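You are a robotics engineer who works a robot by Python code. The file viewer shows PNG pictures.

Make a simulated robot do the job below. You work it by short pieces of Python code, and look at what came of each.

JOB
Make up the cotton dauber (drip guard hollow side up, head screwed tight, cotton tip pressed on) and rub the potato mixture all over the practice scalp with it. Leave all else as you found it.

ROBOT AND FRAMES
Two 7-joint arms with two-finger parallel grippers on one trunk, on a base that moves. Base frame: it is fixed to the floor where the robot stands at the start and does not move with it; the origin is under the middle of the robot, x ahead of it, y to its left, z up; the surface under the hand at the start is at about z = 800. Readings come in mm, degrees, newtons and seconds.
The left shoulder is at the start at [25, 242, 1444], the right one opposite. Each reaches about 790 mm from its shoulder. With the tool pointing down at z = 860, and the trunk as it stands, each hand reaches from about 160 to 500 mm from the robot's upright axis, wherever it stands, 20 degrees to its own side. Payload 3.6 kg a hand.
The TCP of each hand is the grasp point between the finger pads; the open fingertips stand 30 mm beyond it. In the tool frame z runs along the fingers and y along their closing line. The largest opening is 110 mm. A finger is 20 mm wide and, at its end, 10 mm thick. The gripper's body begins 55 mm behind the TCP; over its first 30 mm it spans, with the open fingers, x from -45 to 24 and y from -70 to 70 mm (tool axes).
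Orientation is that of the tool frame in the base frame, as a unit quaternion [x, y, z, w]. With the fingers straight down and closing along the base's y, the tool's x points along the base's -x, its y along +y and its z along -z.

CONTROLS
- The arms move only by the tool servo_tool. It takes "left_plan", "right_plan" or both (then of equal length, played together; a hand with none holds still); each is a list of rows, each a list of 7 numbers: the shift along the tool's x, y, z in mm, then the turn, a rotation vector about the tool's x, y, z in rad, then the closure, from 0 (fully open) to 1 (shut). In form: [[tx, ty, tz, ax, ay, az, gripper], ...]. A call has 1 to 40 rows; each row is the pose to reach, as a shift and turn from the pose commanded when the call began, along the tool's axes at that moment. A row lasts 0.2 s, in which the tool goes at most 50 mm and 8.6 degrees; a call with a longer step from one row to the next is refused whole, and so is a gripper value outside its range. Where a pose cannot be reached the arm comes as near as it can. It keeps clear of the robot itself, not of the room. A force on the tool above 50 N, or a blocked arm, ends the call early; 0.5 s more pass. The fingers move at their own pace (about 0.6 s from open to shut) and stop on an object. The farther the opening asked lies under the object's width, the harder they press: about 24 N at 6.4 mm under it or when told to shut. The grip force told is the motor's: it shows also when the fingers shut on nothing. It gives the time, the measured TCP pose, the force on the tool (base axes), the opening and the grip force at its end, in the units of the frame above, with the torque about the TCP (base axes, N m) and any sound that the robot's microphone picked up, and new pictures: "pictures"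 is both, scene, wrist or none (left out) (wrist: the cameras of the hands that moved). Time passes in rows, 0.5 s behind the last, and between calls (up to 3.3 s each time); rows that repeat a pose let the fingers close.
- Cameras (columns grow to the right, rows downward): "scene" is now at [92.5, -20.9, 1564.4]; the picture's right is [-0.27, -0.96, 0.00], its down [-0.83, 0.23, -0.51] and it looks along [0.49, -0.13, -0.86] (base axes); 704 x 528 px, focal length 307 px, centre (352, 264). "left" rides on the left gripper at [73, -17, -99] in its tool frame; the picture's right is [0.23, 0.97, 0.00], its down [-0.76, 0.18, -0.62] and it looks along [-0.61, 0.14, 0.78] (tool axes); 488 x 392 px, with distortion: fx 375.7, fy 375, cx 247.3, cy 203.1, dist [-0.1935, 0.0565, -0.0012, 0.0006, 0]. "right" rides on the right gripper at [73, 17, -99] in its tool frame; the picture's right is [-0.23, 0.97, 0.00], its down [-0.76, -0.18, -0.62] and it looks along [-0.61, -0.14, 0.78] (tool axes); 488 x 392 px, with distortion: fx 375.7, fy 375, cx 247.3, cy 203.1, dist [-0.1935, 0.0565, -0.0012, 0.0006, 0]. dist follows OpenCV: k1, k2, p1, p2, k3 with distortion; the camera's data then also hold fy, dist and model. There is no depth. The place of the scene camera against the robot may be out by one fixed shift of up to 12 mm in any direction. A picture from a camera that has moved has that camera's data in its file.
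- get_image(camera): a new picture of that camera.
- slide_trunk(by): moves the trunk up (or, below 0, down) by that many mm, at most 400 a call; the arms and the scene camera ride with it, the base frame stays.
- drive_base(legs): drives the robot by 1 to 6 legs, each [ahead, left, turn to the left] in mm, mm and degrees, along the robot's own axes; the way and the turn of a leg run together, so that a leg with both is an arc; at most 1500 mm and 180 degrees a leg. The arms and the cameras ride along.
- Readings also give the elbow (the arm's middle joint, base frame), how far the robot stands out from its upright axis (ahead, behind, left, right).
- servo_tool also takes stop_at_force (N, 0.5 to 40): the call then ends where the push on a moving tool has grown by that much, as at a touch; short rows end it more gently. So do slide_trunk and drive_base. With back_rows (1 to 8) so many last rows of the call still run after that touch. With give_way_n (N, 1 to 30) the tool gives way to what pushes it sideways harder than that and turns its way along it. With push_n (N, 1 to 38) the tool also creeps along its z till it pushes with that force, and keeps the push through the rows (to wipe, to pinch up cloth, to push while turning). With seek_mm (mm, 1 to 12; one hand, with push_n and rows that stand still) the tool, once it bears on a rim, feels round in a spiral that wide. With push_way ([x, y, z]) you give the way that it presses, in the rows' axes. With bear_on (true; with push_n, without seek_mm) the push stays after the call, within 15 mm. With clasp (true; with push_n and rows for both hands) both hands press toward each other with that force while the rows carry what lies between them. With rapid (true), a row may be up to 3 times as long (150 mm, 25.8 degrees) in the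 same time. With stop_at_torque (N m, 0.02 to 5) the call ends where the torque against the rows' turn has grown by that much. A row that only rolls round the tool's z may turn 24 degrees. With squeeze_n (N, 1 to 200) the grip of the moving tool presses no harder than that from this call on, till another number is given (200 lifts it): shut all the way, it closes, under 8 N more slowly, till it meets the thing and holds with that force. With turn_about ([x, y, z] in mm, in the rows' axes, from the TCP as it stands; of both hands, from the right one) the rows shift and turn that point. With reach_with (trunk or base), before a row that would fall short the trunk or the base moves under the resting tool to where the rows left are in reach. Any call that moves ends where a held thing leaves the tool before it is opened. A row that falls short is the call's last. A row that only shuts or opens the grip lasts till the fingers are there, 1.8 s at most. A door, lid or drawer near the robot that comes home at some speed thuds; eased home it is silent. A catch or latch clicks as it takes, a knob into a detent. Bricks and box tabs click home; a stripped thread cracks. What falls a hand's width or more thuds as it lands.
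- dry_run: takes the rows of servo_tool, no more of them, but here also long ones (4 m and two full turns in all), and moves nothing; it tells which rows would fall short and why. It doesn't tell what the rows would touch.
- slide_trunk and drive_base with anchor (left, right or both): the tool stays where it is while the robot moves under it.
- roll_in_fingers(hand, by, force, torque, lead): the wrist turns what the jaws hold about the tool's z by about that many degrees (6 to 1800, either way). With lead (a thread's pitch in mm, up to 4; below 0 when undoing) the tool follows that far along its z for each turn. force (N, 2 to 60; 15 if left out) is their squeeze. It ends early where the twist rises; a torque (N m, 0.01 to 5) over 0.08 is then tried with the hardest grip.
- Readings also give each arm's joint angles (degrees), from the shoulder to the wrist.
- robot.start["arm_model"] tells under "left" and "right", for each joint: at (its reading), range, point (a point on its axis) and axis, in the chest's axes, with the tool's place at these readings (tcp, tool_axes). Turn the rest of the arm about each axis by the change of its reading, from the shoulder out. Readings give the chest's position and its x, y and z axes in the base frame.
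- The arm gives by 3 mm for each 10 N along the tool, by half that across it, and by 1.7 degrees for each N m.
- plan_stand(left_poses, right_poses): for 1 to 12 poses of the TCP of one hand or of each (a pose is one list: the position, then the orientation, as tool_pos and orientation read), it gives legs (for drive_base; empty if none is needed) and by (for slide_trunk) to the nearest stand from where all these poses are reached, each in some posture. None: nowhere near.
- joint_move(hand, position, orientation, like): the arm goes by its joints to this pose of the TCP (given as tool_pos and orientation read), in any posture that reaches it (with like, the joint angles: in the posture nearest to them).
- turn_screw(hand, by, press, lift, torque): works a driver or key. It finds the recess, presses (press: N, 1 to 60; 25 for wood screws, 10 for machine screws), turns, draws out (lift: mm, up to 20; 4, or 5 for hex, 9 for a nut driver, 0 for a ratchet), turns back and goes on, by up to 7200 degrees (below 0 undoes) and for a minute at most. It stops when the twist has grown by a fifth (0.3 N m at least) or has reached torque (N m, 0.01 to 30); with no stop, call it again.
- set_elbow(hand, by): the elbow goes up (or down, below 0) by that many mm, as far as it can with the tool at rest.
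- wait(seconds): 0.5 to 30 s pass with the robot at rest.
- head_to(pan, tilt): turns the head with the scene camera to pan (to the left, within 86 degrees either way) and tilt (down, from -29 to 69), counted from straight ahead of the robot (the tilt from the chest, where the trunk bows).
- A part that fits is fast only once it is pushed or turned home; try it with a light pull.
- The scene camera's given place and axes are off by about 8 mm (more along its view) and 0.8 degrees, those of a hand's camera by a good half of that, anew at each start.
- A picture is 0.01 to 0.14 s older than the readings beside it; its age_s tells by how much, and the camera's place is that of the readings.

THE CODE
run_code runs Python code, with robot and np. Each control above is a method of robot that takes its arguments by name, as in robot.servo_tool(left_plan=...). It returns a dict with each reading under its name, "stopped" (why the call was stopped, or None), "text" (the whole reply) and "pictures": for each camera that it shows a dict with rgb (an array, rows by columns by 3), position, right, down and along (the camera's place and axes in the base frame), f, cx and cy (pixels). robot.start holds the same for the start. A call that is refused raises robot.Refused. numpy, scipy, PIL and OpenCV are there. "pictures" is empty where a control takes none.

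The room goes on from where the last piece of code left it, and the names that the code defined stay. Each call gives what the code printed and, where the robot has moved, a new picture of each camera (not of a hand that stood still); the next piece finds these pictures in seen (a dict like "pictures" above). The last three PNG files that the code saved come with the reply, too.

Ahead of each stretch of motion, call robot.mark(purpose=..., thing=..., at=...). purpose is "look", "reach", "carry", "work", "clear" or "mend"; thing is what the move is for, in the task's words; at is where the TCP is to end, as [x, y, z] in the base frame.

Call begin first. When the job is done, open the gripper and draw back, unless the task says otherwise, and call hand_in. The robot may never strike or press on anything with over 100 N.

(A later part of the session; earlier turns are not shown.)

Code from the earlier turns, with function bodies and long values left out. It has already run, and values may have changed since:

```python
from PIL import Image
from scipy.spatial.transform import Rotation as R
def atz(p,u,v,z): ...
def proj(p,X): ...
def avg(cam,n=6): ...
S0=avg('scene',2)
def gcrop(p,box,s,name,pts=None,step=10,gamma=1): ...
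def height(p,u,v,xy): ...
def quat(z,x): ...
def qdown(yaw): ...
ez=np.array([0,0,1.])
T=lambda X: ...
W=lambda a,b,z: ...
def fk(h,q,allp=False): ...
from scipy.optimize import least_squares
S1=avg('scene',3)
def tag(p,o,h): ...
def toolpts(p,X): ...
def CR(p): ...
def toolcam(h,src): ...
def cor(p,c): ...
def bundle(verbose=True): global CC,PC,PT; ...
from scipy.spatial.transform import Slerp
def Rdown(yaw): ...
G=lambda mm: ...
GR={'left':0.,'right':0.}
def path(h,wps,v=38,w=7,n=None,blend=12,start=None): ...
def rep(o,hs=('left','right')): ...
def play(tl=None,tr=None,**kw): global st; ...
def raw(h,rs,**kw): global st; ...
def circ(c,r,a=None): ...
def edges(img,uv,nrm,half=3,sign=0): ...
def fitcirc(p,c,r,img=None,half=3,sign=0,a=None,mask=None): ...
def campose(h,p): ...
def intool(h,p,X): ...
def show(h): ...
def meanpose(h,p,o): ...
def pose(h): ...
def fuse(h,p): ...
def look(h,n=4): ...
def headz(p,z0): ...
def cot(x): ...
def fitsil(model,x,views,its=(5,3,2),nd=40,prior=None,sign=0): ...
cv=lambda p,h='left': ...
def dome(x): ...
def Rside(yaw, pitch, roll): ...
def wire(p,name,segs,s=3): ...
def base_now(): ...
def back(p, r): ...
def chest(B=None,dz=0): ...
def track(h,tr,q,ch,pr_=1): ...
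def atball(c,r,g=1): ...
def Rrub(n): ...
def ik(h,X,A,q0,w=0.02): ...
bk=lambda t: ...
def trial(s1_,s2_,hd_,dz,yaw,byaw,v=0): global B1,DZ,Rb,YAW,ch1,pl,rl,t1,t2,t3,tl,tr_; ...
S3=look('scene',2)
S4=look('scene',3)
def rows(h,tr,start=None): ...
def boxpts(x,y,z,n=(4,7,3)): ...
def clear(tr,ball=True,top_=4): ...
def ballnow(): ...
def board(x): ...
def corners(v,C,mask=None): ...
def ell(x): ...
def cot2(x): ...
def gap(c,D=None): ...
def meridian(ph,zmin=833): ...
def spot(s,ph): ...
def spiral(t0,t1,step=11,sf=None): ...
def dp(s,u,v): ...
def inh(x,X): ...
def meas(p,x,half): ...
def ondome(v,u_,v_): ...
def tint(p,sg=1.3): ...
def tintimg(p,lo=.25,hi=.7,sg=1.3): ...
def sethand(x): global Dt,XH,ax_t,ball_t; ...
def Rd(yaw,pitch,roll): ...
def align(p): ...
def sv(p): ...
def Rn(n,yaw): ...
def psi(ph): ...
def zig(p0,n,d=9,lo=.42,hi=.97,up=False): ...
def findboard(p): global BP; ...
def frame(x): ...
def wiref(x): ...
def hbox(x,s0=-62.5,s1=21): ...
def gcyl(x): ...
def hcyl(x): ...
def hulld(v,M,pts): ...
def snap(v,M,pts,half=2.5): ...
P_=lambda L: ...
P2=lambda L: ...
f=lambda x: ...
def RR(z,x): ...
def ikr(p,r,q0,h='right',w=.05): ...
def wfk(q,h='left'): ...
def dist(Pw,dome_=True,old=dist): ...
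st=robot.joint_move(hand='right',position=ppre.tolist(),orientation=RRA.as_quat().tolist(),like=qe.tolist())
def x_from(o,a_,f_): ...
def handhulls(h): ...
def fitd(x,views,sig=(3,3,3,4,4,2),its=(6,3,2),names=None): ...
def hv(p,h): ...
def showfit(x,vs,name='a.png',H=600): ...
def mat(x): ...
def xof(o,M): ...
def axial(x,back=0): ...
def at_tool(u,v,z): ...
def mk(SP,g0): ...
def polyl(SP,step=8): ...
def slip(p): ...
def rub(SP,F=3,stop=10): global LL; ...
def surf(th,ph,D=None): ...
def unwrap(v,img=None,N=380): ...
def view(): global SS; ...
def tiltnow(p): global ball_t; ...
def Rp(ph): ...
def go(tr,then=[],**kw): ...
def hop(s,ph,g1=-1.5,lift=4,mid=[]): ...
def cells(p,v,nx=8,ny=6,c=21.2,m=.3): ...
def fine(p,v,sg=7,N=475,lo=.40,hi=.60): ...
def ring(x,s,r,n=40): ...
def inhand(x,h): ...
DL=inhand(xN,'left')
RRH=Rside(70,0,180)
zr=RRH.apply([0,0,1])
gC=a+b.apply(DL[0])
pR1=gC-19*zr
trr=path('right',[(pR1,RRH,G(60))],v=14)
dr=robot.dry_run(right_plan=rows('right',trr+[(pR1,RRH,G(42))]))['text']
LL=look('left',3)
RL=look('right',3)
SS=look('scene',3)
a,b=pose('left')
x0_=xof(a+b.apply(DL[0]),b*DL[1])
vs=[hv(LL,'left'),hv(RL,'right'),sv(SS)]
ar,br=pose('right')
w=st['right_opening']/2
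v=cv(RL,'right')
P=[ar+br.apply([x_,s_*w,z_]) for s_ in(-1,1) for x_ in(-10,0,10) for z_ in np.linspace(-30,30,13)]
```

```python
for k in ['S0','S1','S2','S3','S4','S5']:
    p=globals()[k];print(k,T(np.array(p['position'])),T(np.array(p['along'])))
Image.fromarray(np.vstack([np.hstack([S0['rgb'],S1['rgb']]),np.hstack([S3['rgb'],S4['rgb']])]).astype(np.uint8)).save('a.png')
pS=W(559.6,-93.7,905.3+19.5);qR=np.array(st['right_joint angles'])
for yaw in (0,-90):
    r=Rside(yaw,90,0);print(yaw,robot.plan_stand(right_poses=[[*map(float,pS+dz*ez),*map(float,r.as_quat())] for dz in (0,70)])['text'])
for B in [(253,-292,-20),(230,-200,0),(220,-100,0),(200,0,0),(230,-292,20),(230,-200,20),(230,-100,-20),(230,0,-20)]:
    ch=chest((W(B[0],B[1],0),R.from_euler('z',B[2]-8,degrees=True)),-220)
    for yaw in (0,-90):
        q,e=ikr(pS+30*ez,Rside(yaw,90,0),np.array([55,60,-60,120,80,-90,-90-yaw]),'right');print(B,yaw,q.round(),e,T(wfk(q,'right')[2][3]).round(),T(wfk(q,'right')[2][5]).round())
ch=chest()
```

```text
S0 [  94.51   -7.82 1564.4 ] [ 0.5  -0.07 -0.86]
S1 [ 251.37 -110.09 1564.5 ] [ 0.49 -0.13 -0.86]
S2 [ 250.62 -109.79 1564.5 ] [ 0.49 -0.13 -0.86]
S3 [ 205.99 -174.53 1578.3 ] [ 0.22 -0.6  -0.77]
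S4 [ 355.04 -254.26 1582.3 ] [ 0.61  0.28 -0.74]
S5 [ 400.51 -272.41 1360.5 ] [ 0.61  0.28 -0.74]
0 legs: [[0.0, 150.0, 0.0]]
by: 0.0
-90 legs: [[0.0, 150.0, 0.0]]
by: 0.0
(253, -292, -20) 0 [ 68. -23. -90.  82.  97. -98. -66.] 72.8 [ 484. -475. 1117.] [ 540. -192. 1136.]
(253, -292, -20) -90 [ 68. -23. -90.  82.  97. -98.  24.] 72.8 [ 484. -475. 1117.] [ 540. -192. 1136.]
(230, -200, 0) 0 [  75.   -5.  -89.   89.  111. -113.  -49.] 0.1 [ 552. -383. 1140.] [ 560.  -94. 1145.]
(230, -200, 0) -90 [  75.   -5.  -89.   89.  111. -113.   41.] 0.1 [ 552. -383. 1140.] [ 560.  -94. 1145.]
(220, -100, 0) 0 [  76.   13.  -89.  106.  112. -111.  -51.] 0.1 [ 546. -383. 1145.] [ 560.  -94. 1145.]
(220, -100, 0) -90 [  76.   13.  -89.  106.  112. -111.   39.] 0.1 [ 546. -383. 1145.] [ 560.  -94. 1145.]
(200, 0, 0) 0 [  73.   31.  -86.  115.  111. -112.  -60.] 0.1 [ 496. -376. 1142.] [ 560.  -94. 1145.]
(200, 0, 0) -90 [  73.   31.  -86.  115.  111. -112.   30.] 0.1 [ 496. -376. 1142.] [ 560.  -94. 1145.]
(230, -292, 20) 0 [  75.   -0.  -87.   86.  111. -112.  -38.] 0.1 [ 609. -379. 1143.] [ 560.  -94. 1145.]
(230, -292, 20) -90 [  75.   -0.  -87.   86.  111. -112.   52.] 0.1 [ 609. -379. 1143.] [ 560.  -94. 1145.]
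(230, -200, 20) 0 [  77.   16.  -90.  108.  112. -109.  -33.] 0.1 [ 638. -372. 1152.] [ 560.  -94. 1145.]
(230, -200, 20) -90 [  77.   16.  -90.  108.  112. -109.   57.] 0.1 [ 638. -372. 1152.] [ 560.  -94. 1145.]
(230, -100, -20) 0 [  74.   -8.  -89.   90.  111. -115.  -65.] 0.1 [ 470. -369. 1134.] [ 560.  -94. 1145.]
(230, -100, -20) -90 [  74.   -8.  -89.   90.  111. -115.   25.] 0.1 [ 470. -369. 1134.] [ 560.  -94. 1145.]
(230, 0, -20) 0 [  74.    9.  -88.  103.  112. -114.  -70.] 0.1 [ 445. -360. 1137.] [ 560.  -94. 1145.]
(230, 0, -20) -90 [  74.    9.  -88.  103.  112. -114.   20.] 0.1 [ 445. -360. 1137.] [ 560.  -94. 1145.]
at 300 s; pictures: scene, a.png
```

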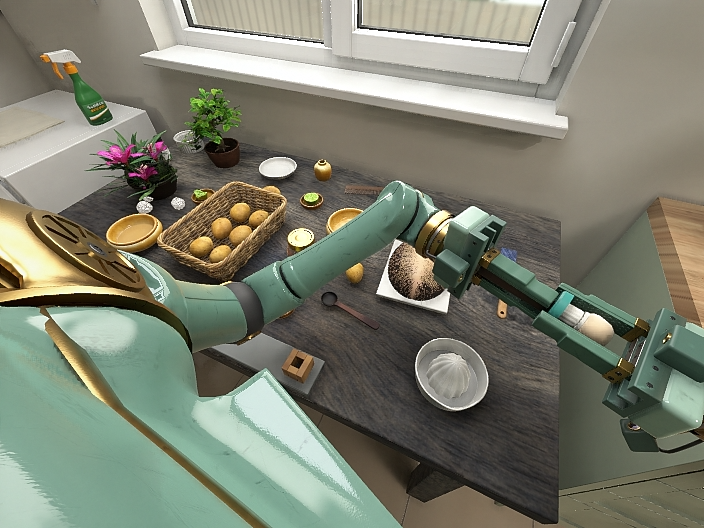

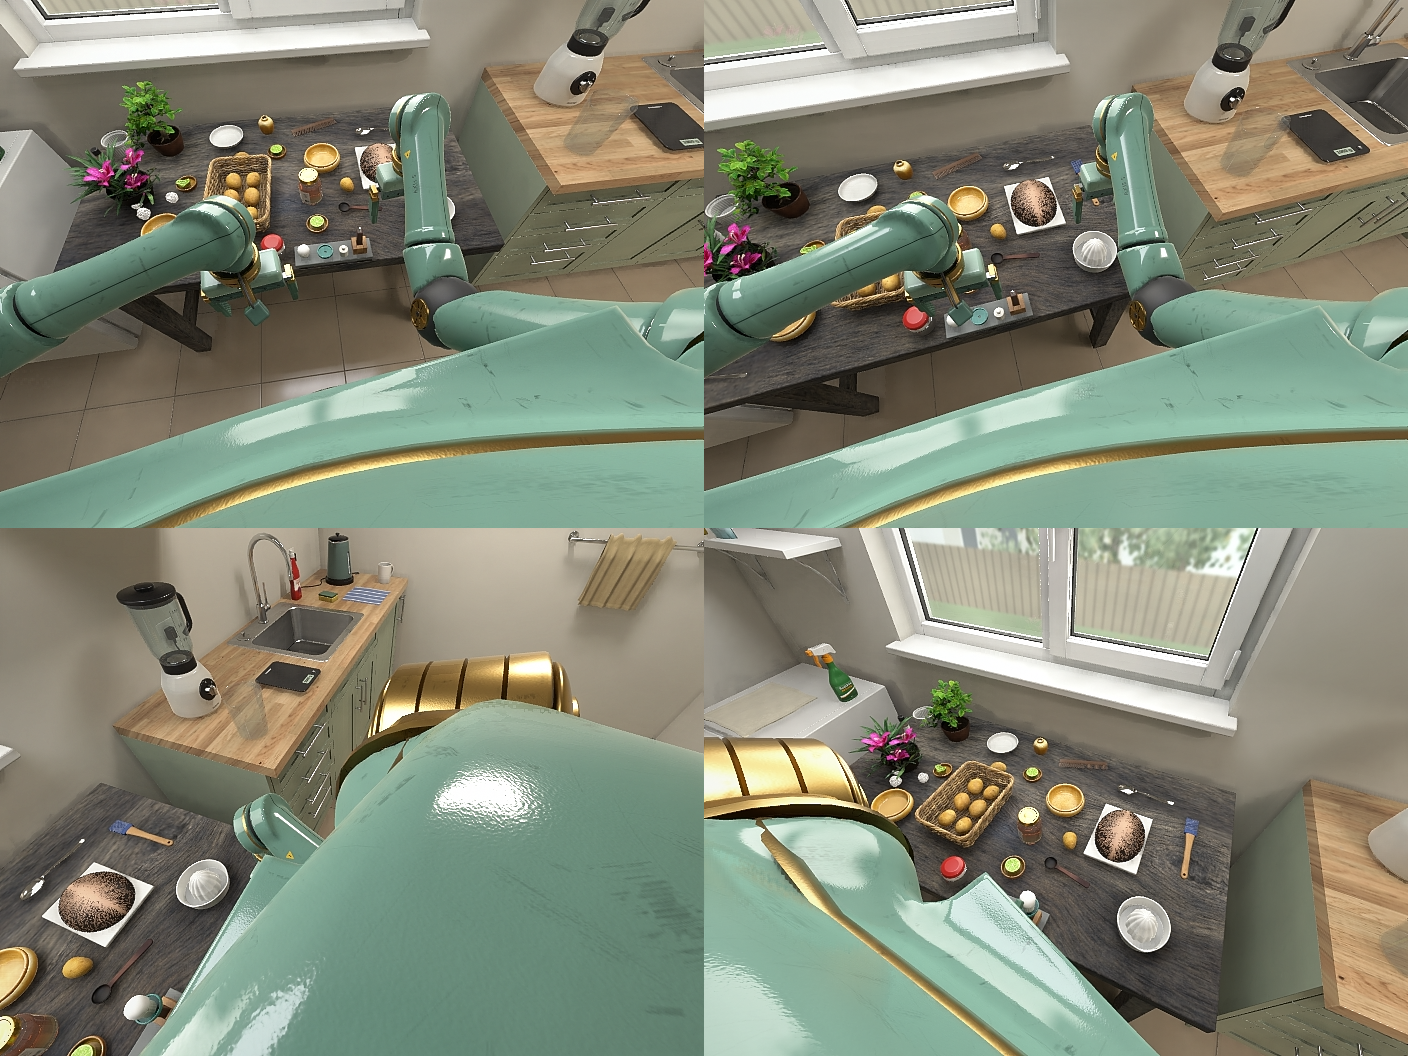

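```python
a,b=pose('left');pe=a+b.apply([0,0,-170])
GR['left']=G(38)
tl=[(a,b,G(38))]+path('left',[(pe,b,G(60))],v=26)
robot.mark(purpose='clear',thing='handle of the cotton dauber',at=[float(x) for x in pe])
go(tl);rep(st,['right']);print(T(np.array(st['left_elbow'])))
LL=look('left',3);RL=look('right',3);SS=look('scene',3)
gcrop(RL,(150,40,350,310),3,'a.png',step=20,gamma=.7);showfit(x0_,[hv(RL,'right'),sv(SS)],'b.png',H=450)
```

```text
t 302.9 stopped None
left T [ 742.2  -208.23 1068.8 ] z [-40.68 -91.35   0.19] x [ 0.91 -0.41  0.  ] F [0.8, 0.4, 0.6] M [0.0, -0.01, 0.03] open 58.9 0.1 q [24.0, 34.6, 1.5, 93.9, 163.7, -113.7, -121.4]
  > left joints allow a turn about the tool's z of: [70.0, -290.0]
t 302.9 stopped None
right T [ 652.8  -417.11 1069.7 ] z [34.3  93.93  0.27] x [-0.  0. -1.] F [0.4, 0.1, -0.3] M [-0.03, 0.0, 0.0] open 42.6 24.2 q [44.3, 34.3, -52.6, 110.3, 131.8, -41.4, -54.9]
  > left joints allow a turn about the tool's z of: [70.0, -290.0]
[555.73  48.72 985.8 ]
at 303 s; pictures: scene, right, left, a.png, b.png
```

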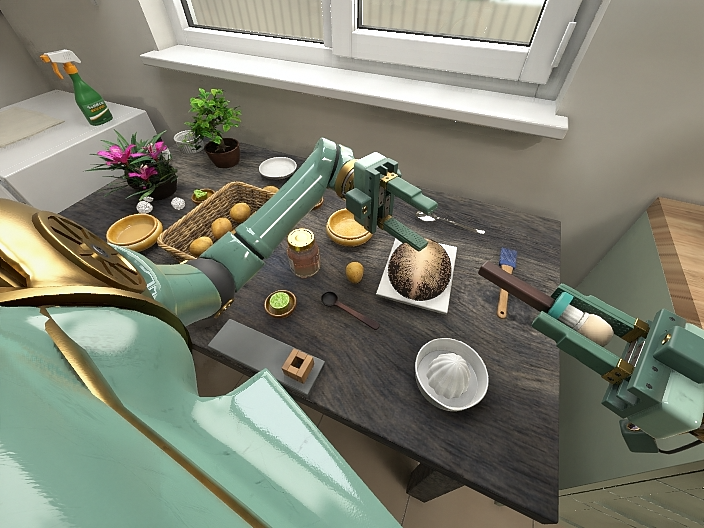

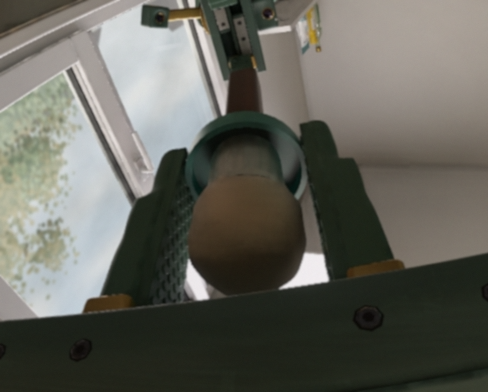

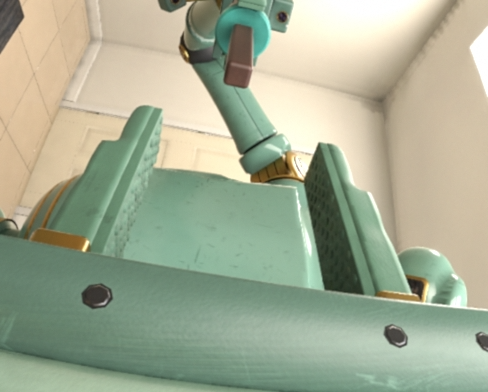

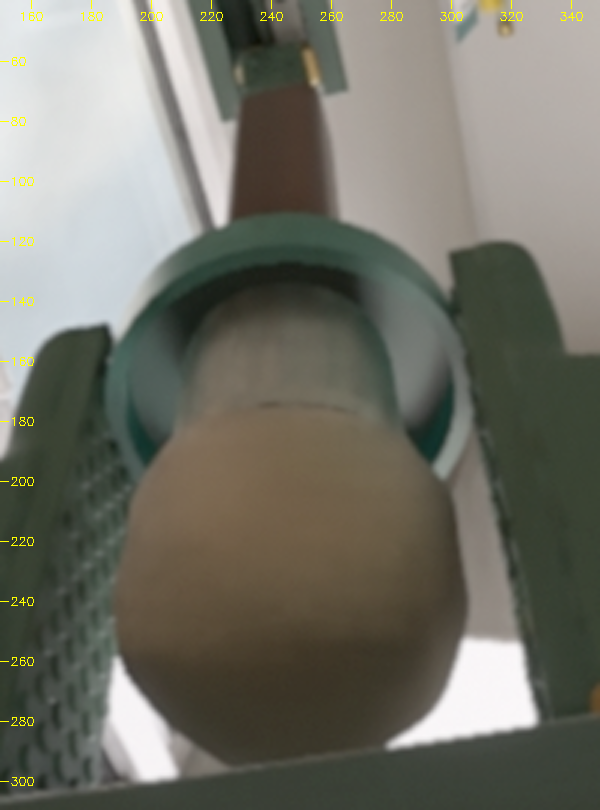

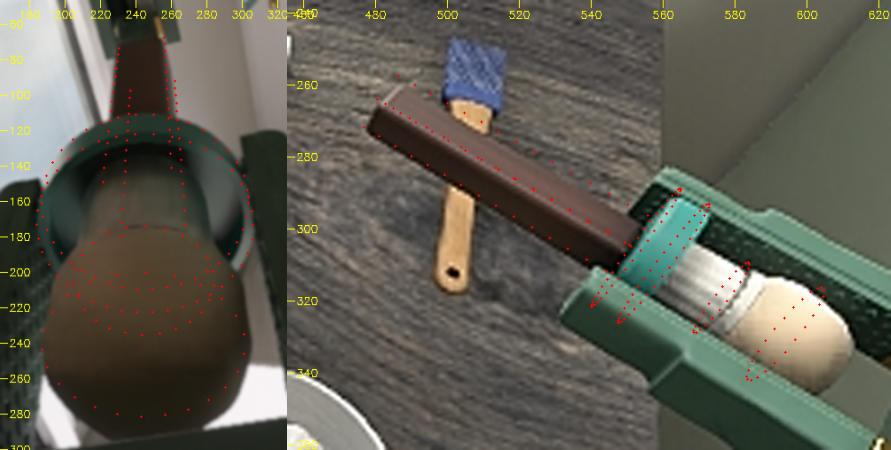

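```python
ar,br=pose('right');DR=inhand(x0_,'right');SSb=SS
print('stand in scene',proj(sv(SS),W(559.6,-93.7,845)[None]))
Rdn=Rside(0,90,0);pS=W(559.6,-93.7,905.3+19.5)
robot.mark(purpose='carry',thing='cotton dauber, to its stand',at=[float(x) for x in pS])
st=robot.drive_base(legs=[[-107,188,19.7]]);rep(st);print(st['robot x, y, heading'],T(np.array([*st['robot x, y, heading'][:2],0])))
ch=chest();qR=np.array(st['right_joint angles'])
for yaw in (0,-90):
    r=Rside(yaw,90,0);trr=path('right',[(W(560,-100,1030),Slerp([0,1],R.concatenate([pose('right')[1],r]))(.9),GR['right']),(pS+55*ez,r,GR['right'])])
    print(yaw,len(trr),robot.dry_run(right_plan=rows('right',trr))['text']);q=qR
    for i,(p_,r_,g_) in enumerate(trr):
        q,e=ikr(p_,r_,q,'right')
        if i%4==0 or i==len(trr)-1:print(q.round(),e,T(wfk(q,'right')[2][3]).round(),T(p_+r_.apply([0,0,108])).round())
```

```text
right guard [ 0.33 -0.35 19.35] axis deg [ -0.32  -0.12 -57.3 ] face [ -0.22 -57.3    0.12] ball [  0.12  -0.43 -19.65] butt [  0.83  -0.16 108.35]
stand in scene [[297.   361.68]]
t 317.5 stopped None
left T [ 611.92  151.84 1067.7 ] z [ -7.57 -99.71   0.22] x [ 1.   -0.08  0.01] F [-0.5, 0.0, 0.5] M [-0.01, 0.0, 0.03] open 58.9 0.0 q [23.9, 34.6, 1.5, 94.0, 163.7, -113.7, -121.4]
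right T [ 600.82  -72.39 1070.7 ] z [  0.55 100.    -0.09] x [ 0. -0. -1.] F [-0.3, -0.5, -0.3] M [-0.03, 0.02, -0.02] open 42.6 23.7 q [44.3, 34.3, -52.6, 110.3, 131.7, -41.4, -54.8]
[164.1, -110.8, -8.3] [177.92 -86.88   0.  ]
0 19 every row is in reach
[ 46.  35. -53. 110. 133. -44. -55.] 0.0 [ 427. -488. 1022.] [ 597.   34. 1066.]
[ 59.  34. -59. 106. 134. -65. -54.] 0.0 [ 467. -485. 1066.] [ 564.   18. 1024.]
[ 71.  31. -67. 104. 133. -82. -53.] 0.0 [ 503. -468. 1111.] [544. -12. 981.]
[ 82.  26. -76. 106. 130. -97. -52.] 0.0 [ 529. -441. 1155.] [539. -50. 945.]
[  89.   19.  -85.  109.  124. -108.  -50.] 0.0 [ 547. -403. 1185.] [551. -88. 909.]
[  87.   15.  -90.  109.  117. -111.  -51.] 0.0 [ 549. -383. 1170.] [560. -94. 872.]
-90 15 every row is in reach
[ 47.  36. -54. 111. 130. -41. -52.] 0.0 [ 428. -493. 1027.] [ 599.   33. 1064.]
[ 68.  41. -71. 118. 107. -49. -14.] 0.0 [ 471. -513. 1108.] [ 587.   12. 1004.]
[ 87.  35. -83. 120. 107. -71.  13.] 0.0 [ 514. -483. 1177.] [573. -30. 954.]
[101.  21. -97. 114. 118. -90.  30.] 0.0 [ 545. -414. 1242.] [560. -83. 916.]
[ 100.   14. -103.  109.  117.  -93.   33.] 0.0 [ 554. -377. 1231.] [560. -94. 872.]
at 318 s; pictures: scene, right, left
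```

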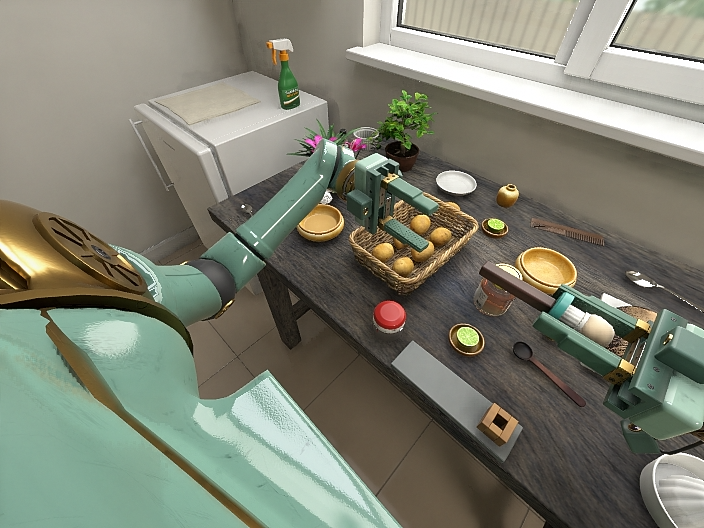

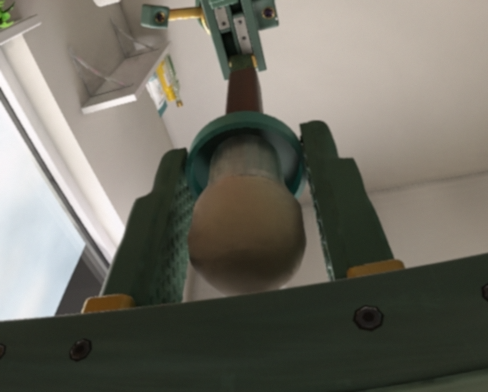

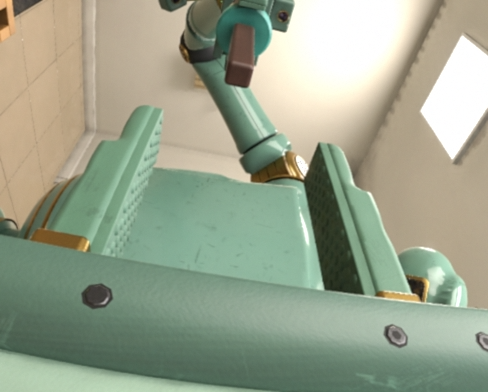

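```python
SSc=look('scene',4);vS=cv(SSc,'scene')
sq=lambda c,h,z,an=0:np.array([W(c[0]+h*(x*np.cos(an)-y*np.sin(an)),c[1]+h*(x*np.sin(an)+y*np.cos(an)),z) for t in np.linspace(-1,1,5) for x,y in((t,1),(t,-1),(1,t),(-1,t))])
gcrop(vS,(470,395,526,451),12,'b.png',proj(vS,sq((559.6,-93.7),9,845)))
Rdn=Rside(-90,90,0);pA=W(559.6,-93.7,865)-Rdn.apply([.6,-.2,108.4])
trr=path('right',[(W(560,-100,1015),Slerp([0,1],R.concatenate([pose('right')[1],Rdn]))(.92),GR['right']),(pA,Rdn,GR['right'])],v=26)
dr=robot.dry_run(right_plan=rows('right',trr+[(pS,Rdn,GR['right'])]))['text'];assert dr.startswith('every'),dr
robot.mark(purpose='carry',thing='cotton dauber, to its stand',at=[float(x) for x in pS])
play(tr=trr)
RL=look('right',4);SS=look('scene',4);LL=look('left',2);ar,br=pose('right');x0_=xof(ar+br.apply(DR[0]),br*DR[1]);v=cv(RL,'right')
gcrop(v,(190,0,300,130),7,'a.png',proj(v,np.vstack([sq((559.6,-93.7),9,845),wiref(x0_)])),gamma=.8)
vS2=cv(SS,'scene');gcrop(vS2,(460,330,570,455),7,'c.png',proj(vS2,np.vstack([sq((559.6,-93.7),9,845),wiref(x0_)])),gamma=.8)
```

```text
t 321.1 stopped None
right T [557.97 -92.24 973.4 ] z [   0.    0. -100.] x [-0. -1. -0.] F [0.0, -0.5, 0.2] M [0.02, -0.02, 0.03] open 42.6 23.7 q [99.9, 13.1, -104.0, 108.6, 115.7, -91.1, 32.2]
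  > right joints allow a turn about the tool's z of: [190.0, -230.0]
at 321 s; pictures: scene, right, b.png, a.png, c.png
```

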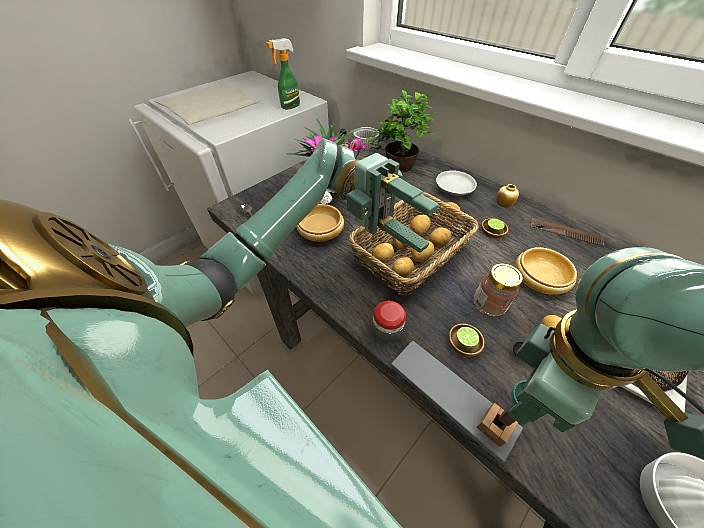

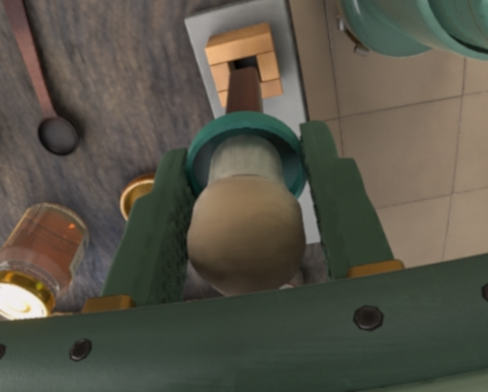

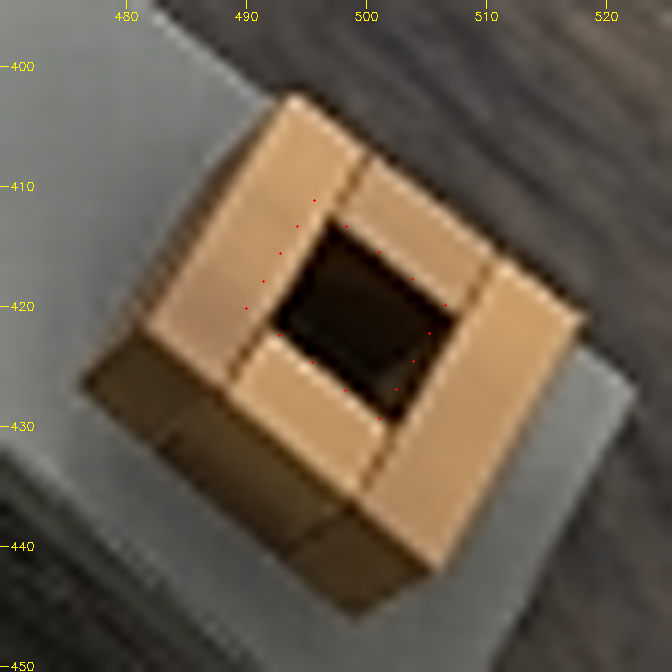

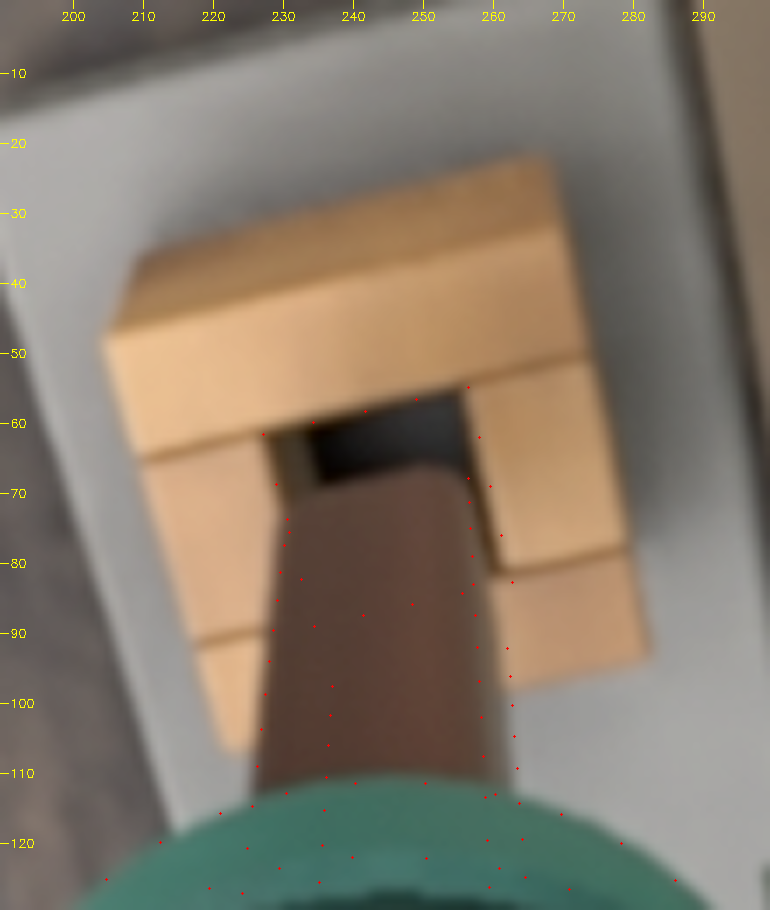

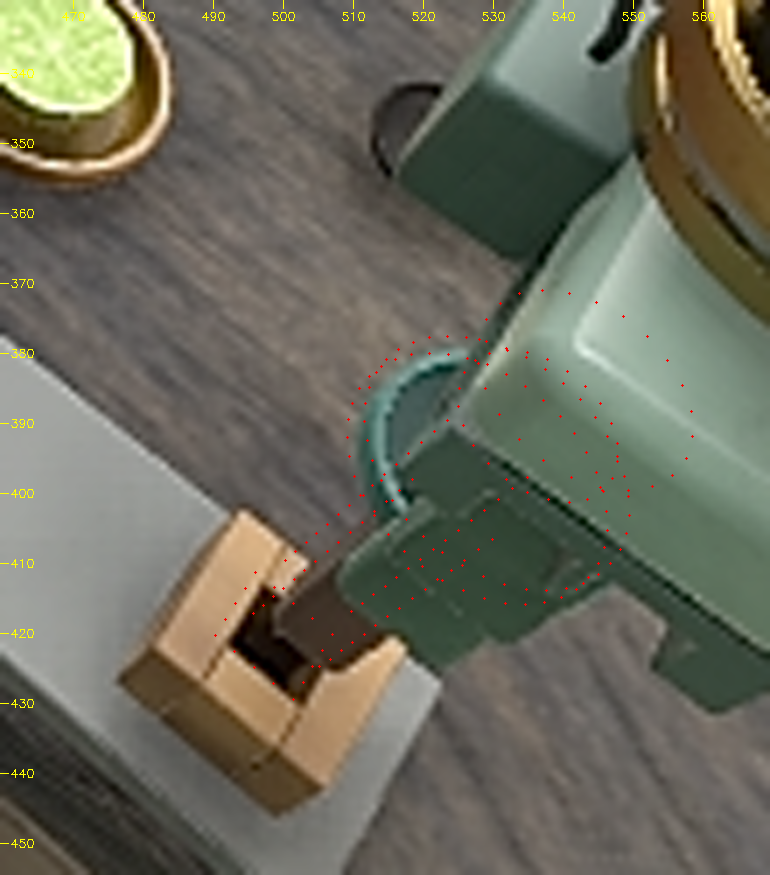

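```python
v=cv(RL,'right');img=np.sqrt(RL['rgb'].astype(float))*16
def hb(y):
    t=np.linspace(0,2*np.pi,24,endpoint=False)+.01;cs=np.c_[np.sign(np.cos(t))*5.9+2*np.cos(t),np.sign(np.sin(t))*5.9+2*np.sin(t)]
    P=np.vstack([np.c_[k*cs,np.full(24,27-s)] for s,k in((-61.8,.78),(-61.2,.93),(-59.8,1),(21,1))])
    return ar+br.apply(R.from_rotvec(np.radians(y[2:5])).apply(P)+[y[0],y[1],19.35])
pts=np.array([(u,70.5-(u-233)*.25) for u in range(235,252,2)]+[(229.5-(w-75)*.11,w) for w in range(76,110,3)]+[(261.3+(w-100)*.13,w) for w in range(86,110,3)])
nr=np.array([(-.24,-.97)]*9+[(-1,-.1)]*12+[(1,-.13)]*8)
e,w=edges(img,pts,nr,2.5);e=e[w>3]
y0=np.array([.1,-.35,0,0,0]);o=least_squares(lambda y:np.r_[hulld(v,hb(y),e),(y-y0)/[.1,.3,10,10,1]],y0);print(o.x,np.abs(o.fun).mean())
bt=R.from_rotvec(np.radians(o.x[2:5])).apply([0,0,88.8])+[o.x[0],o.x[1],19.35];print('butt tool',bt,'table',T(ar+br.apply(bt)))
cs=np.array([T(atz(v,u,w_,845)) for u,w_ in[(227,61.3),(255.6,54.8),(261.5,81.6),(203.8,47.5),(269.3,32.3),(282.7,93.3)]]);print(cs)
gcrop(v,(190,0,300,130),7,'a.png',proj(v,hb(o.x)),gamma=.8)
```

```text
[ 0.09 -0.2   0.18  2.03  1.45] 0.41532883063164044
butt tool [  3.24  -0.43 108.09] table [559.02 -95.87 864.34]
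[[ 568.59 -102.91  845.  ]
 [ 551.06 -102.85  845.  ]
 [ 551.17  -85.62  845.  ]
 [ 579.76 -114.33  845.  ]
 [ 540.45 -114.14  845.  ]
 [ 539.8   -75.16  845.  ]]
at 321 s; pictures: a.png
```

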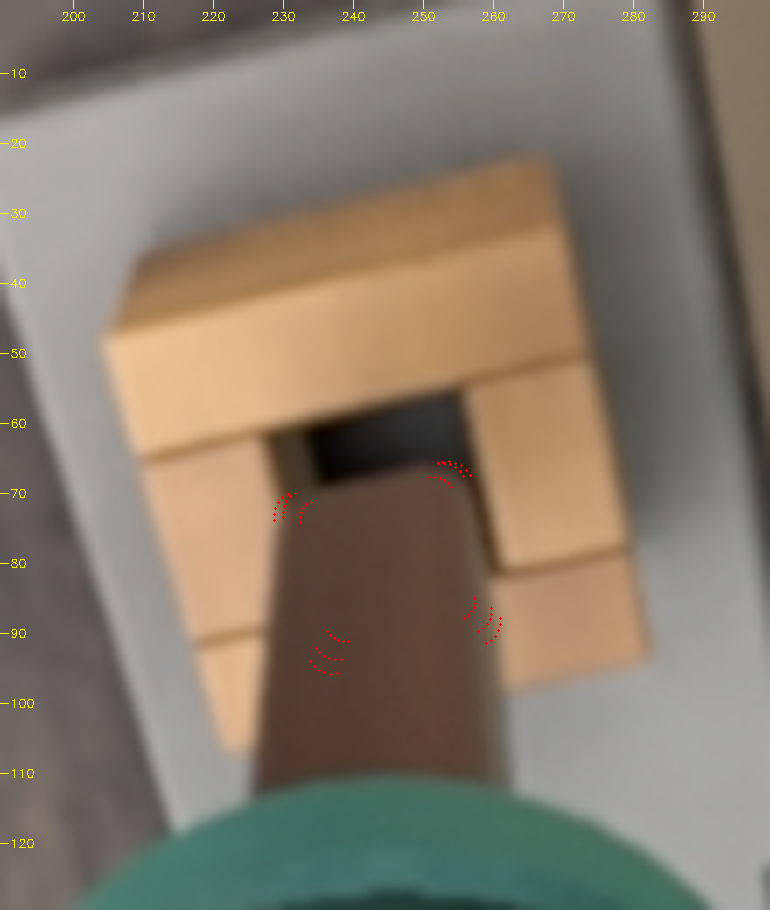

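```python
btt=np.array([2.7,-.4,108.2]);Rin=Rdn*R.from_rotvec(np.radians([.1,1.6,.5])).inv()
atb=lambda z:(W(559.9,-94.3,z)-Rin.apply(btt),Rin,GR['right'])
trr=[atb(z) for z in (860,855,851,848,845.5,843,840,836,832,828,824,821,819,817.5,816.5,815.5,814.5)]
play(tr=trr,stop_at_force=3.5)
ar,br=pose('right');print('butt',T(ar+br.apply(btt)));RL=look('right',4);gcrop(RL,(180,20,310,150),6,'a.png',gamma=.8)
```

```text
t 323.0 stopped stopped in row 7 (right hand): the force on the tool changed by as much as was asked; the commanded pose now lies on the row's line, as far along as the tool got
right T [560.3  -93.03 954.1 ] z [ -0.21   2.82 -99.96] x [ 0.01 -1.   -0.03] F [-0.6, -0.3, 0.8] M [-0.02, 0.03, -0.01] open 42.6 24.9 q [96.9, 14.2, -104.3, 108.4, 111.8, -89.1, 30.3]
  > right joints allow a turn about the tool's z of: [190.0, -230.0]
  > stopped in row 7 (right hand): the force on the tool changed by as much as was asked; the commanded pose now lies on the row's line, as far along as the tool got
butt [560.56 -93.46 846.27]
at 323 s; pictures: scene, right, a.png
```

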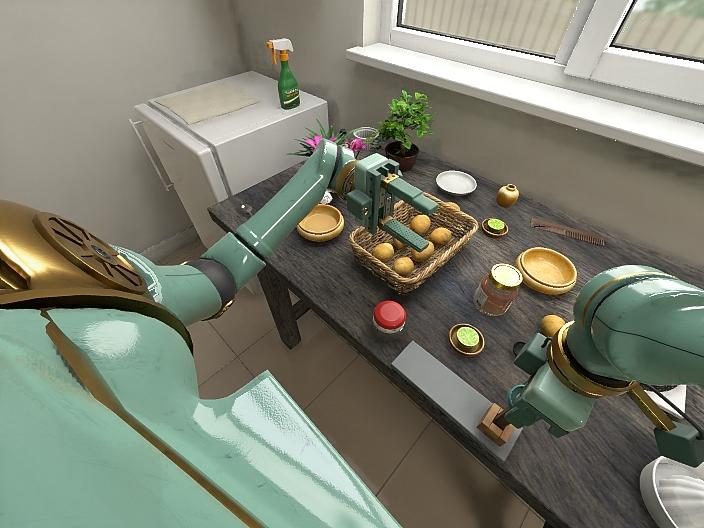

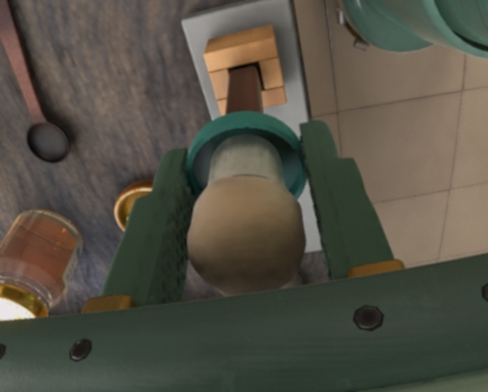

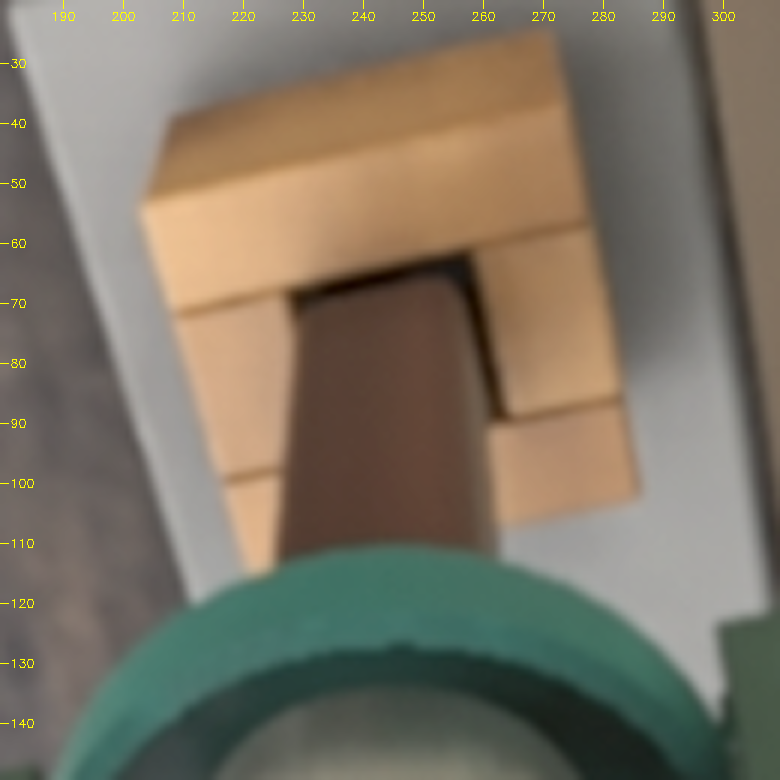

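```python
ar,br=pose('right')
rel=lambda L:[[*br.inv().apply(W(*d)),0,0,0,GR['right']] for d in L]
raw('right',rel([(-.9,-1.1,0)]+[(-.9,-1.1,-z) for z in (1,3,6,10,14,18,22,25,27,28.5,29.5,30.5,31.5)]),stop_at_force=3.5)
ar,br=pose('right');print('butt',T(ar+br.apply(btt)));RL=look('right',4);gcrop(RL,(180,20,310,150),6,'a.png',gamma=.8)
```

```text
t 325.9 stopped None
right T [557.14 -94.28 925.7 ] z [ -0.21   2.82 -99.96] x [ 0.01 -1.   -0.03] F [-0.4, -0.1, 3.1] M [-0.01, 0.05, 0.0] open 42.6 24.3 q [93.2, 13.9, -106.0, 107.0, 107.0, -87.3, 29.7]
  > right joints allow a turn about the tool's z of: [180.0, -210.0]
butt [558.3  -94.87 816.64]
at 326 s; pictures: scene, right, a.png
```

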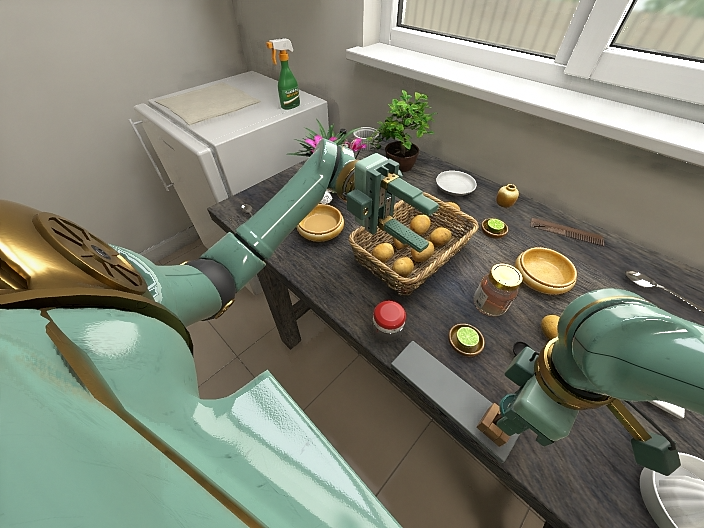

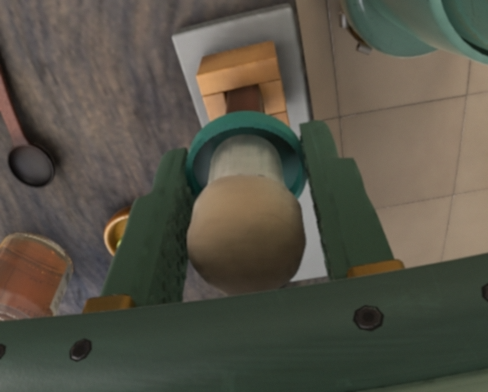

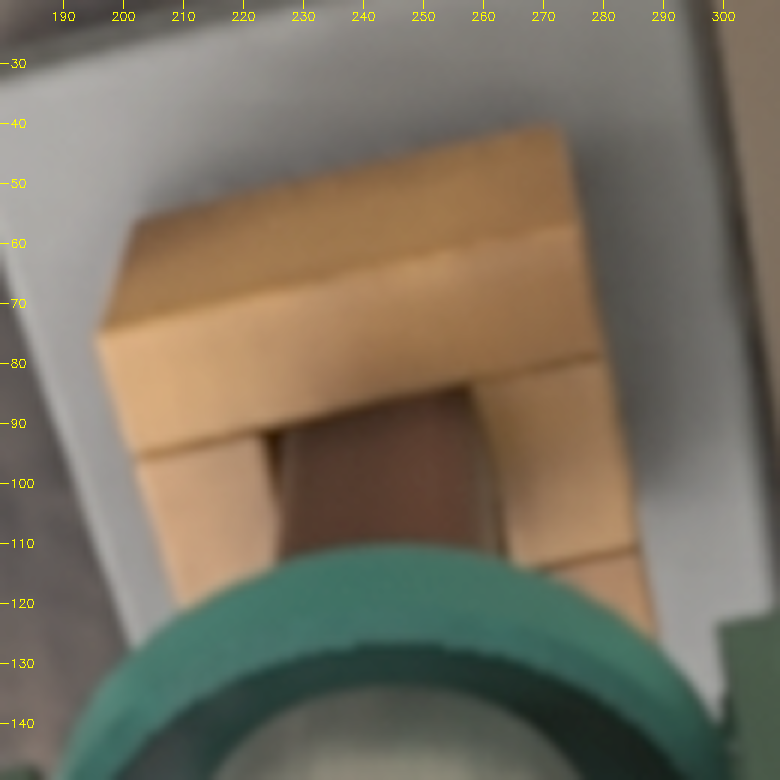

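```python
ar,br=pose('right');pe=W(535,-250,1045);GR['right']=G(76)
trr=[(ar,br,G(76))]+path('right',[(ar+W(0,-8,50),br,G(76)),(pe,br,G(76))],v=28)
rs=rows('right',trr);dr=robot.dry_run(right_plan=rs)['text'];assert dr.startswith('every'),dr
robot.mark(purpose='clear',thing='cotton dauber in its stand',at=[float(x) for x in pe])
raw('right',rs)
RL=look('right',4);SS=look('scene',6);LL=look('left',2)
gcrop(SS,(470,345,600,460),7,'a.png',step=20,gamma=.85)
Image.fromarray(SS['rgb']).resize((1408,1056),Image.LANCZOS).save('b.png')
```

```text
t 328.7 stopped None
right T [ 533.79 -250.04 1043.8 ] z [ -0.21   2.82 -99.96] x [ 0.01 -1.   -0.03] F [1.0, 0.5, 0.2] M [0.03, 0.03, 0.0] open 75.4 0.1 q [110.9, 46.1, -103.0, 131.5, 124.9, -95.8, 22.2]
  > right joints allow a turn about the tool's z of: [180.0, -230.0]
at 329 s; pictures: scene, right, a.png, b.png
```

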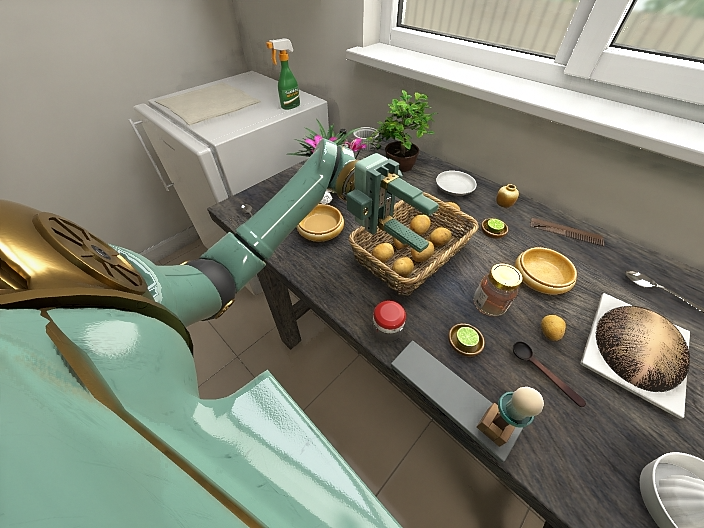

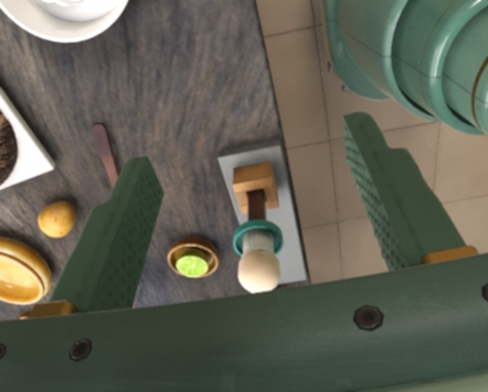

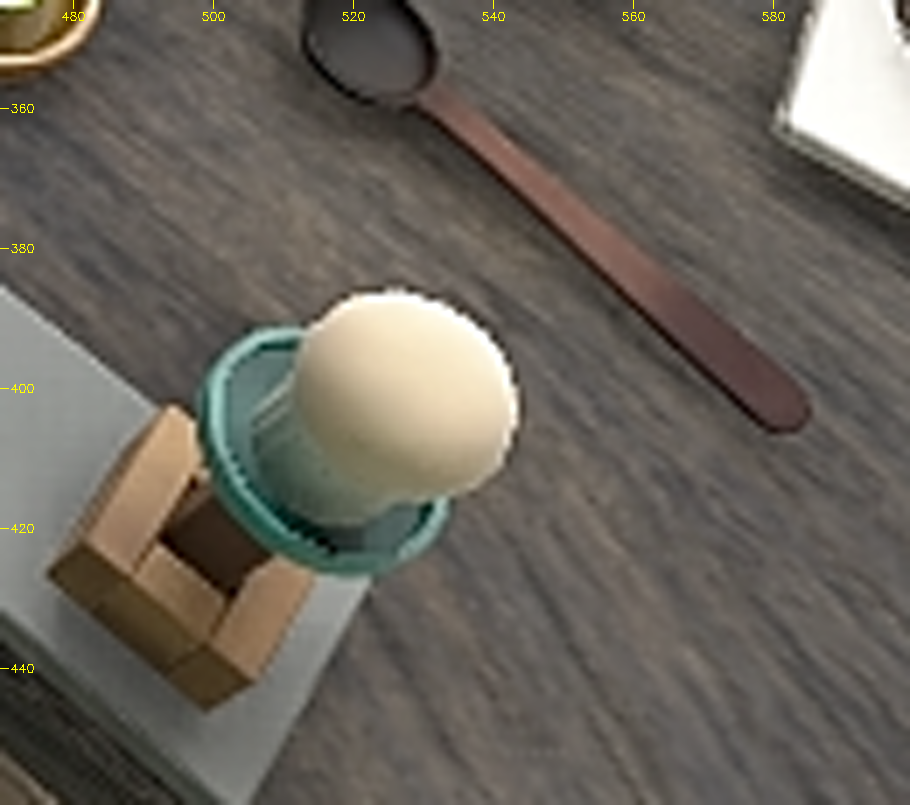

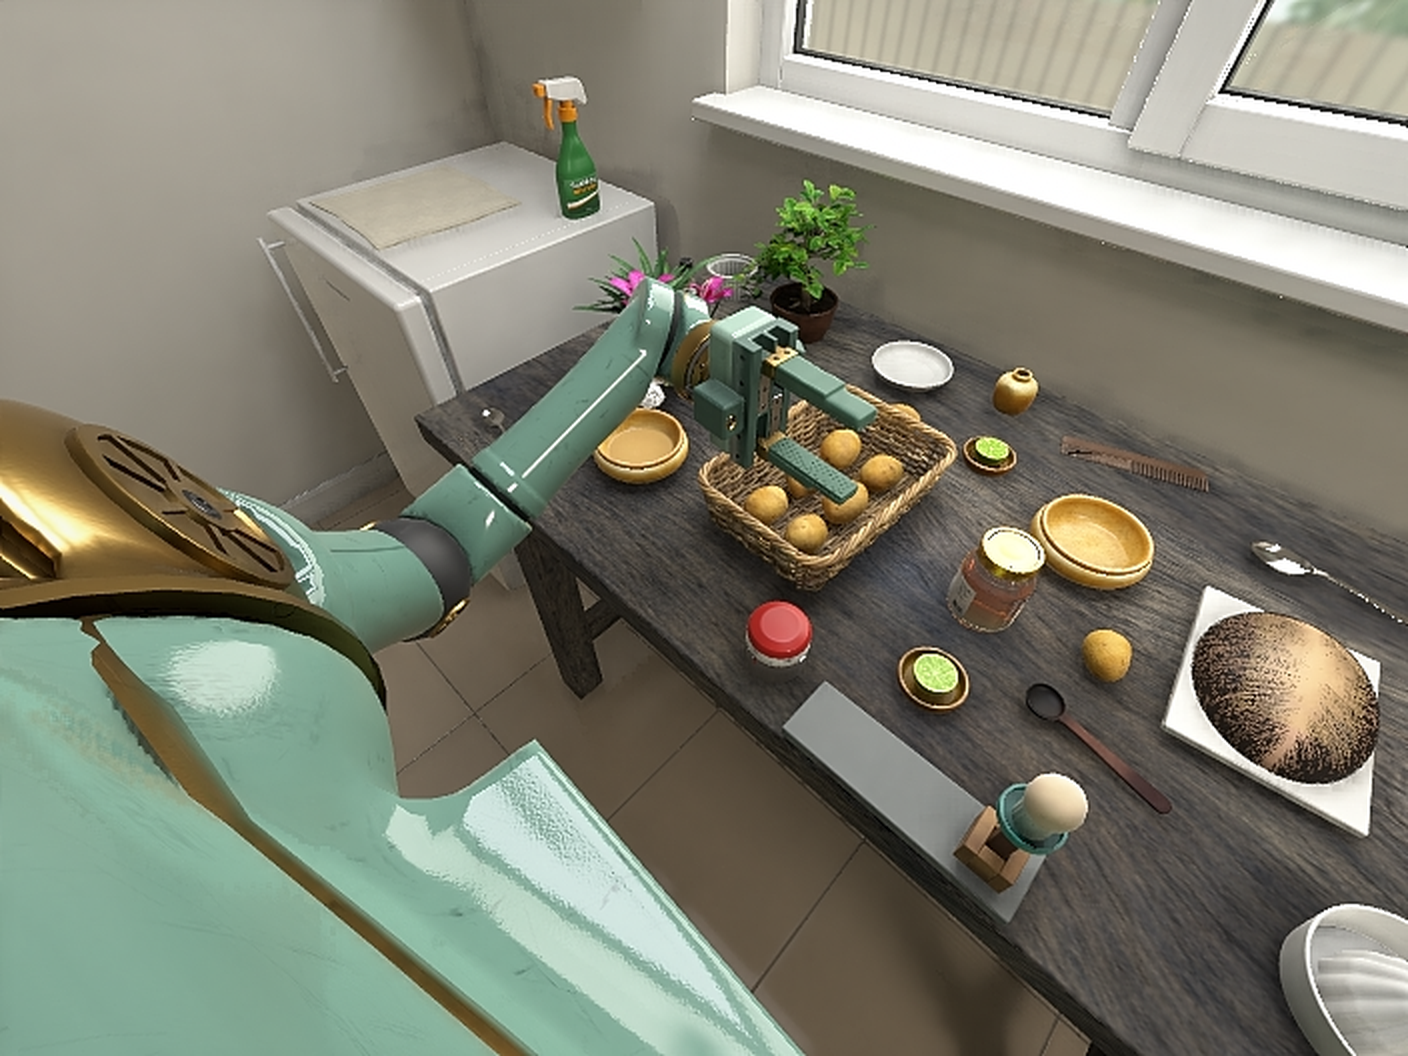

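```python
v=dict(cv(SS,'scene'));v['cx']+=1.6;v['cy']+=1.2;cells(SS,v)
Image.fromarray(np.hstack([SS['rgb'][295:405,585:700],tintimg(SS,.35,.65,1)['rgb'][295:405,585:700]])).resize((1380,660),Image.BICUBIC).save('a.png')
gcrop(RL,(215,150,305,300),6,'b.png',step=20)
```

```text
[[ nan 0.55 0.52 0.59 0.55  nan]
 [0.47 0.53 0.54 0.56 0.55 0.57]
 [0.42 0.55 0.56 0.56 0.55 0.53]
 [0.42 0.54  nan 0.57 0.55 0.44]
 [0.42 0.54 0.58 0.57 0.55 0.42]
 [0.40 0.52 0.55 0.56 0.55 0.42]
 [0.41 0.50 0.53 0.55 0.53 0.43]
 [ nan 0.42 0.42 0.42 0.43  nan]]
at 329 s; pictures: a.png, b.png
```

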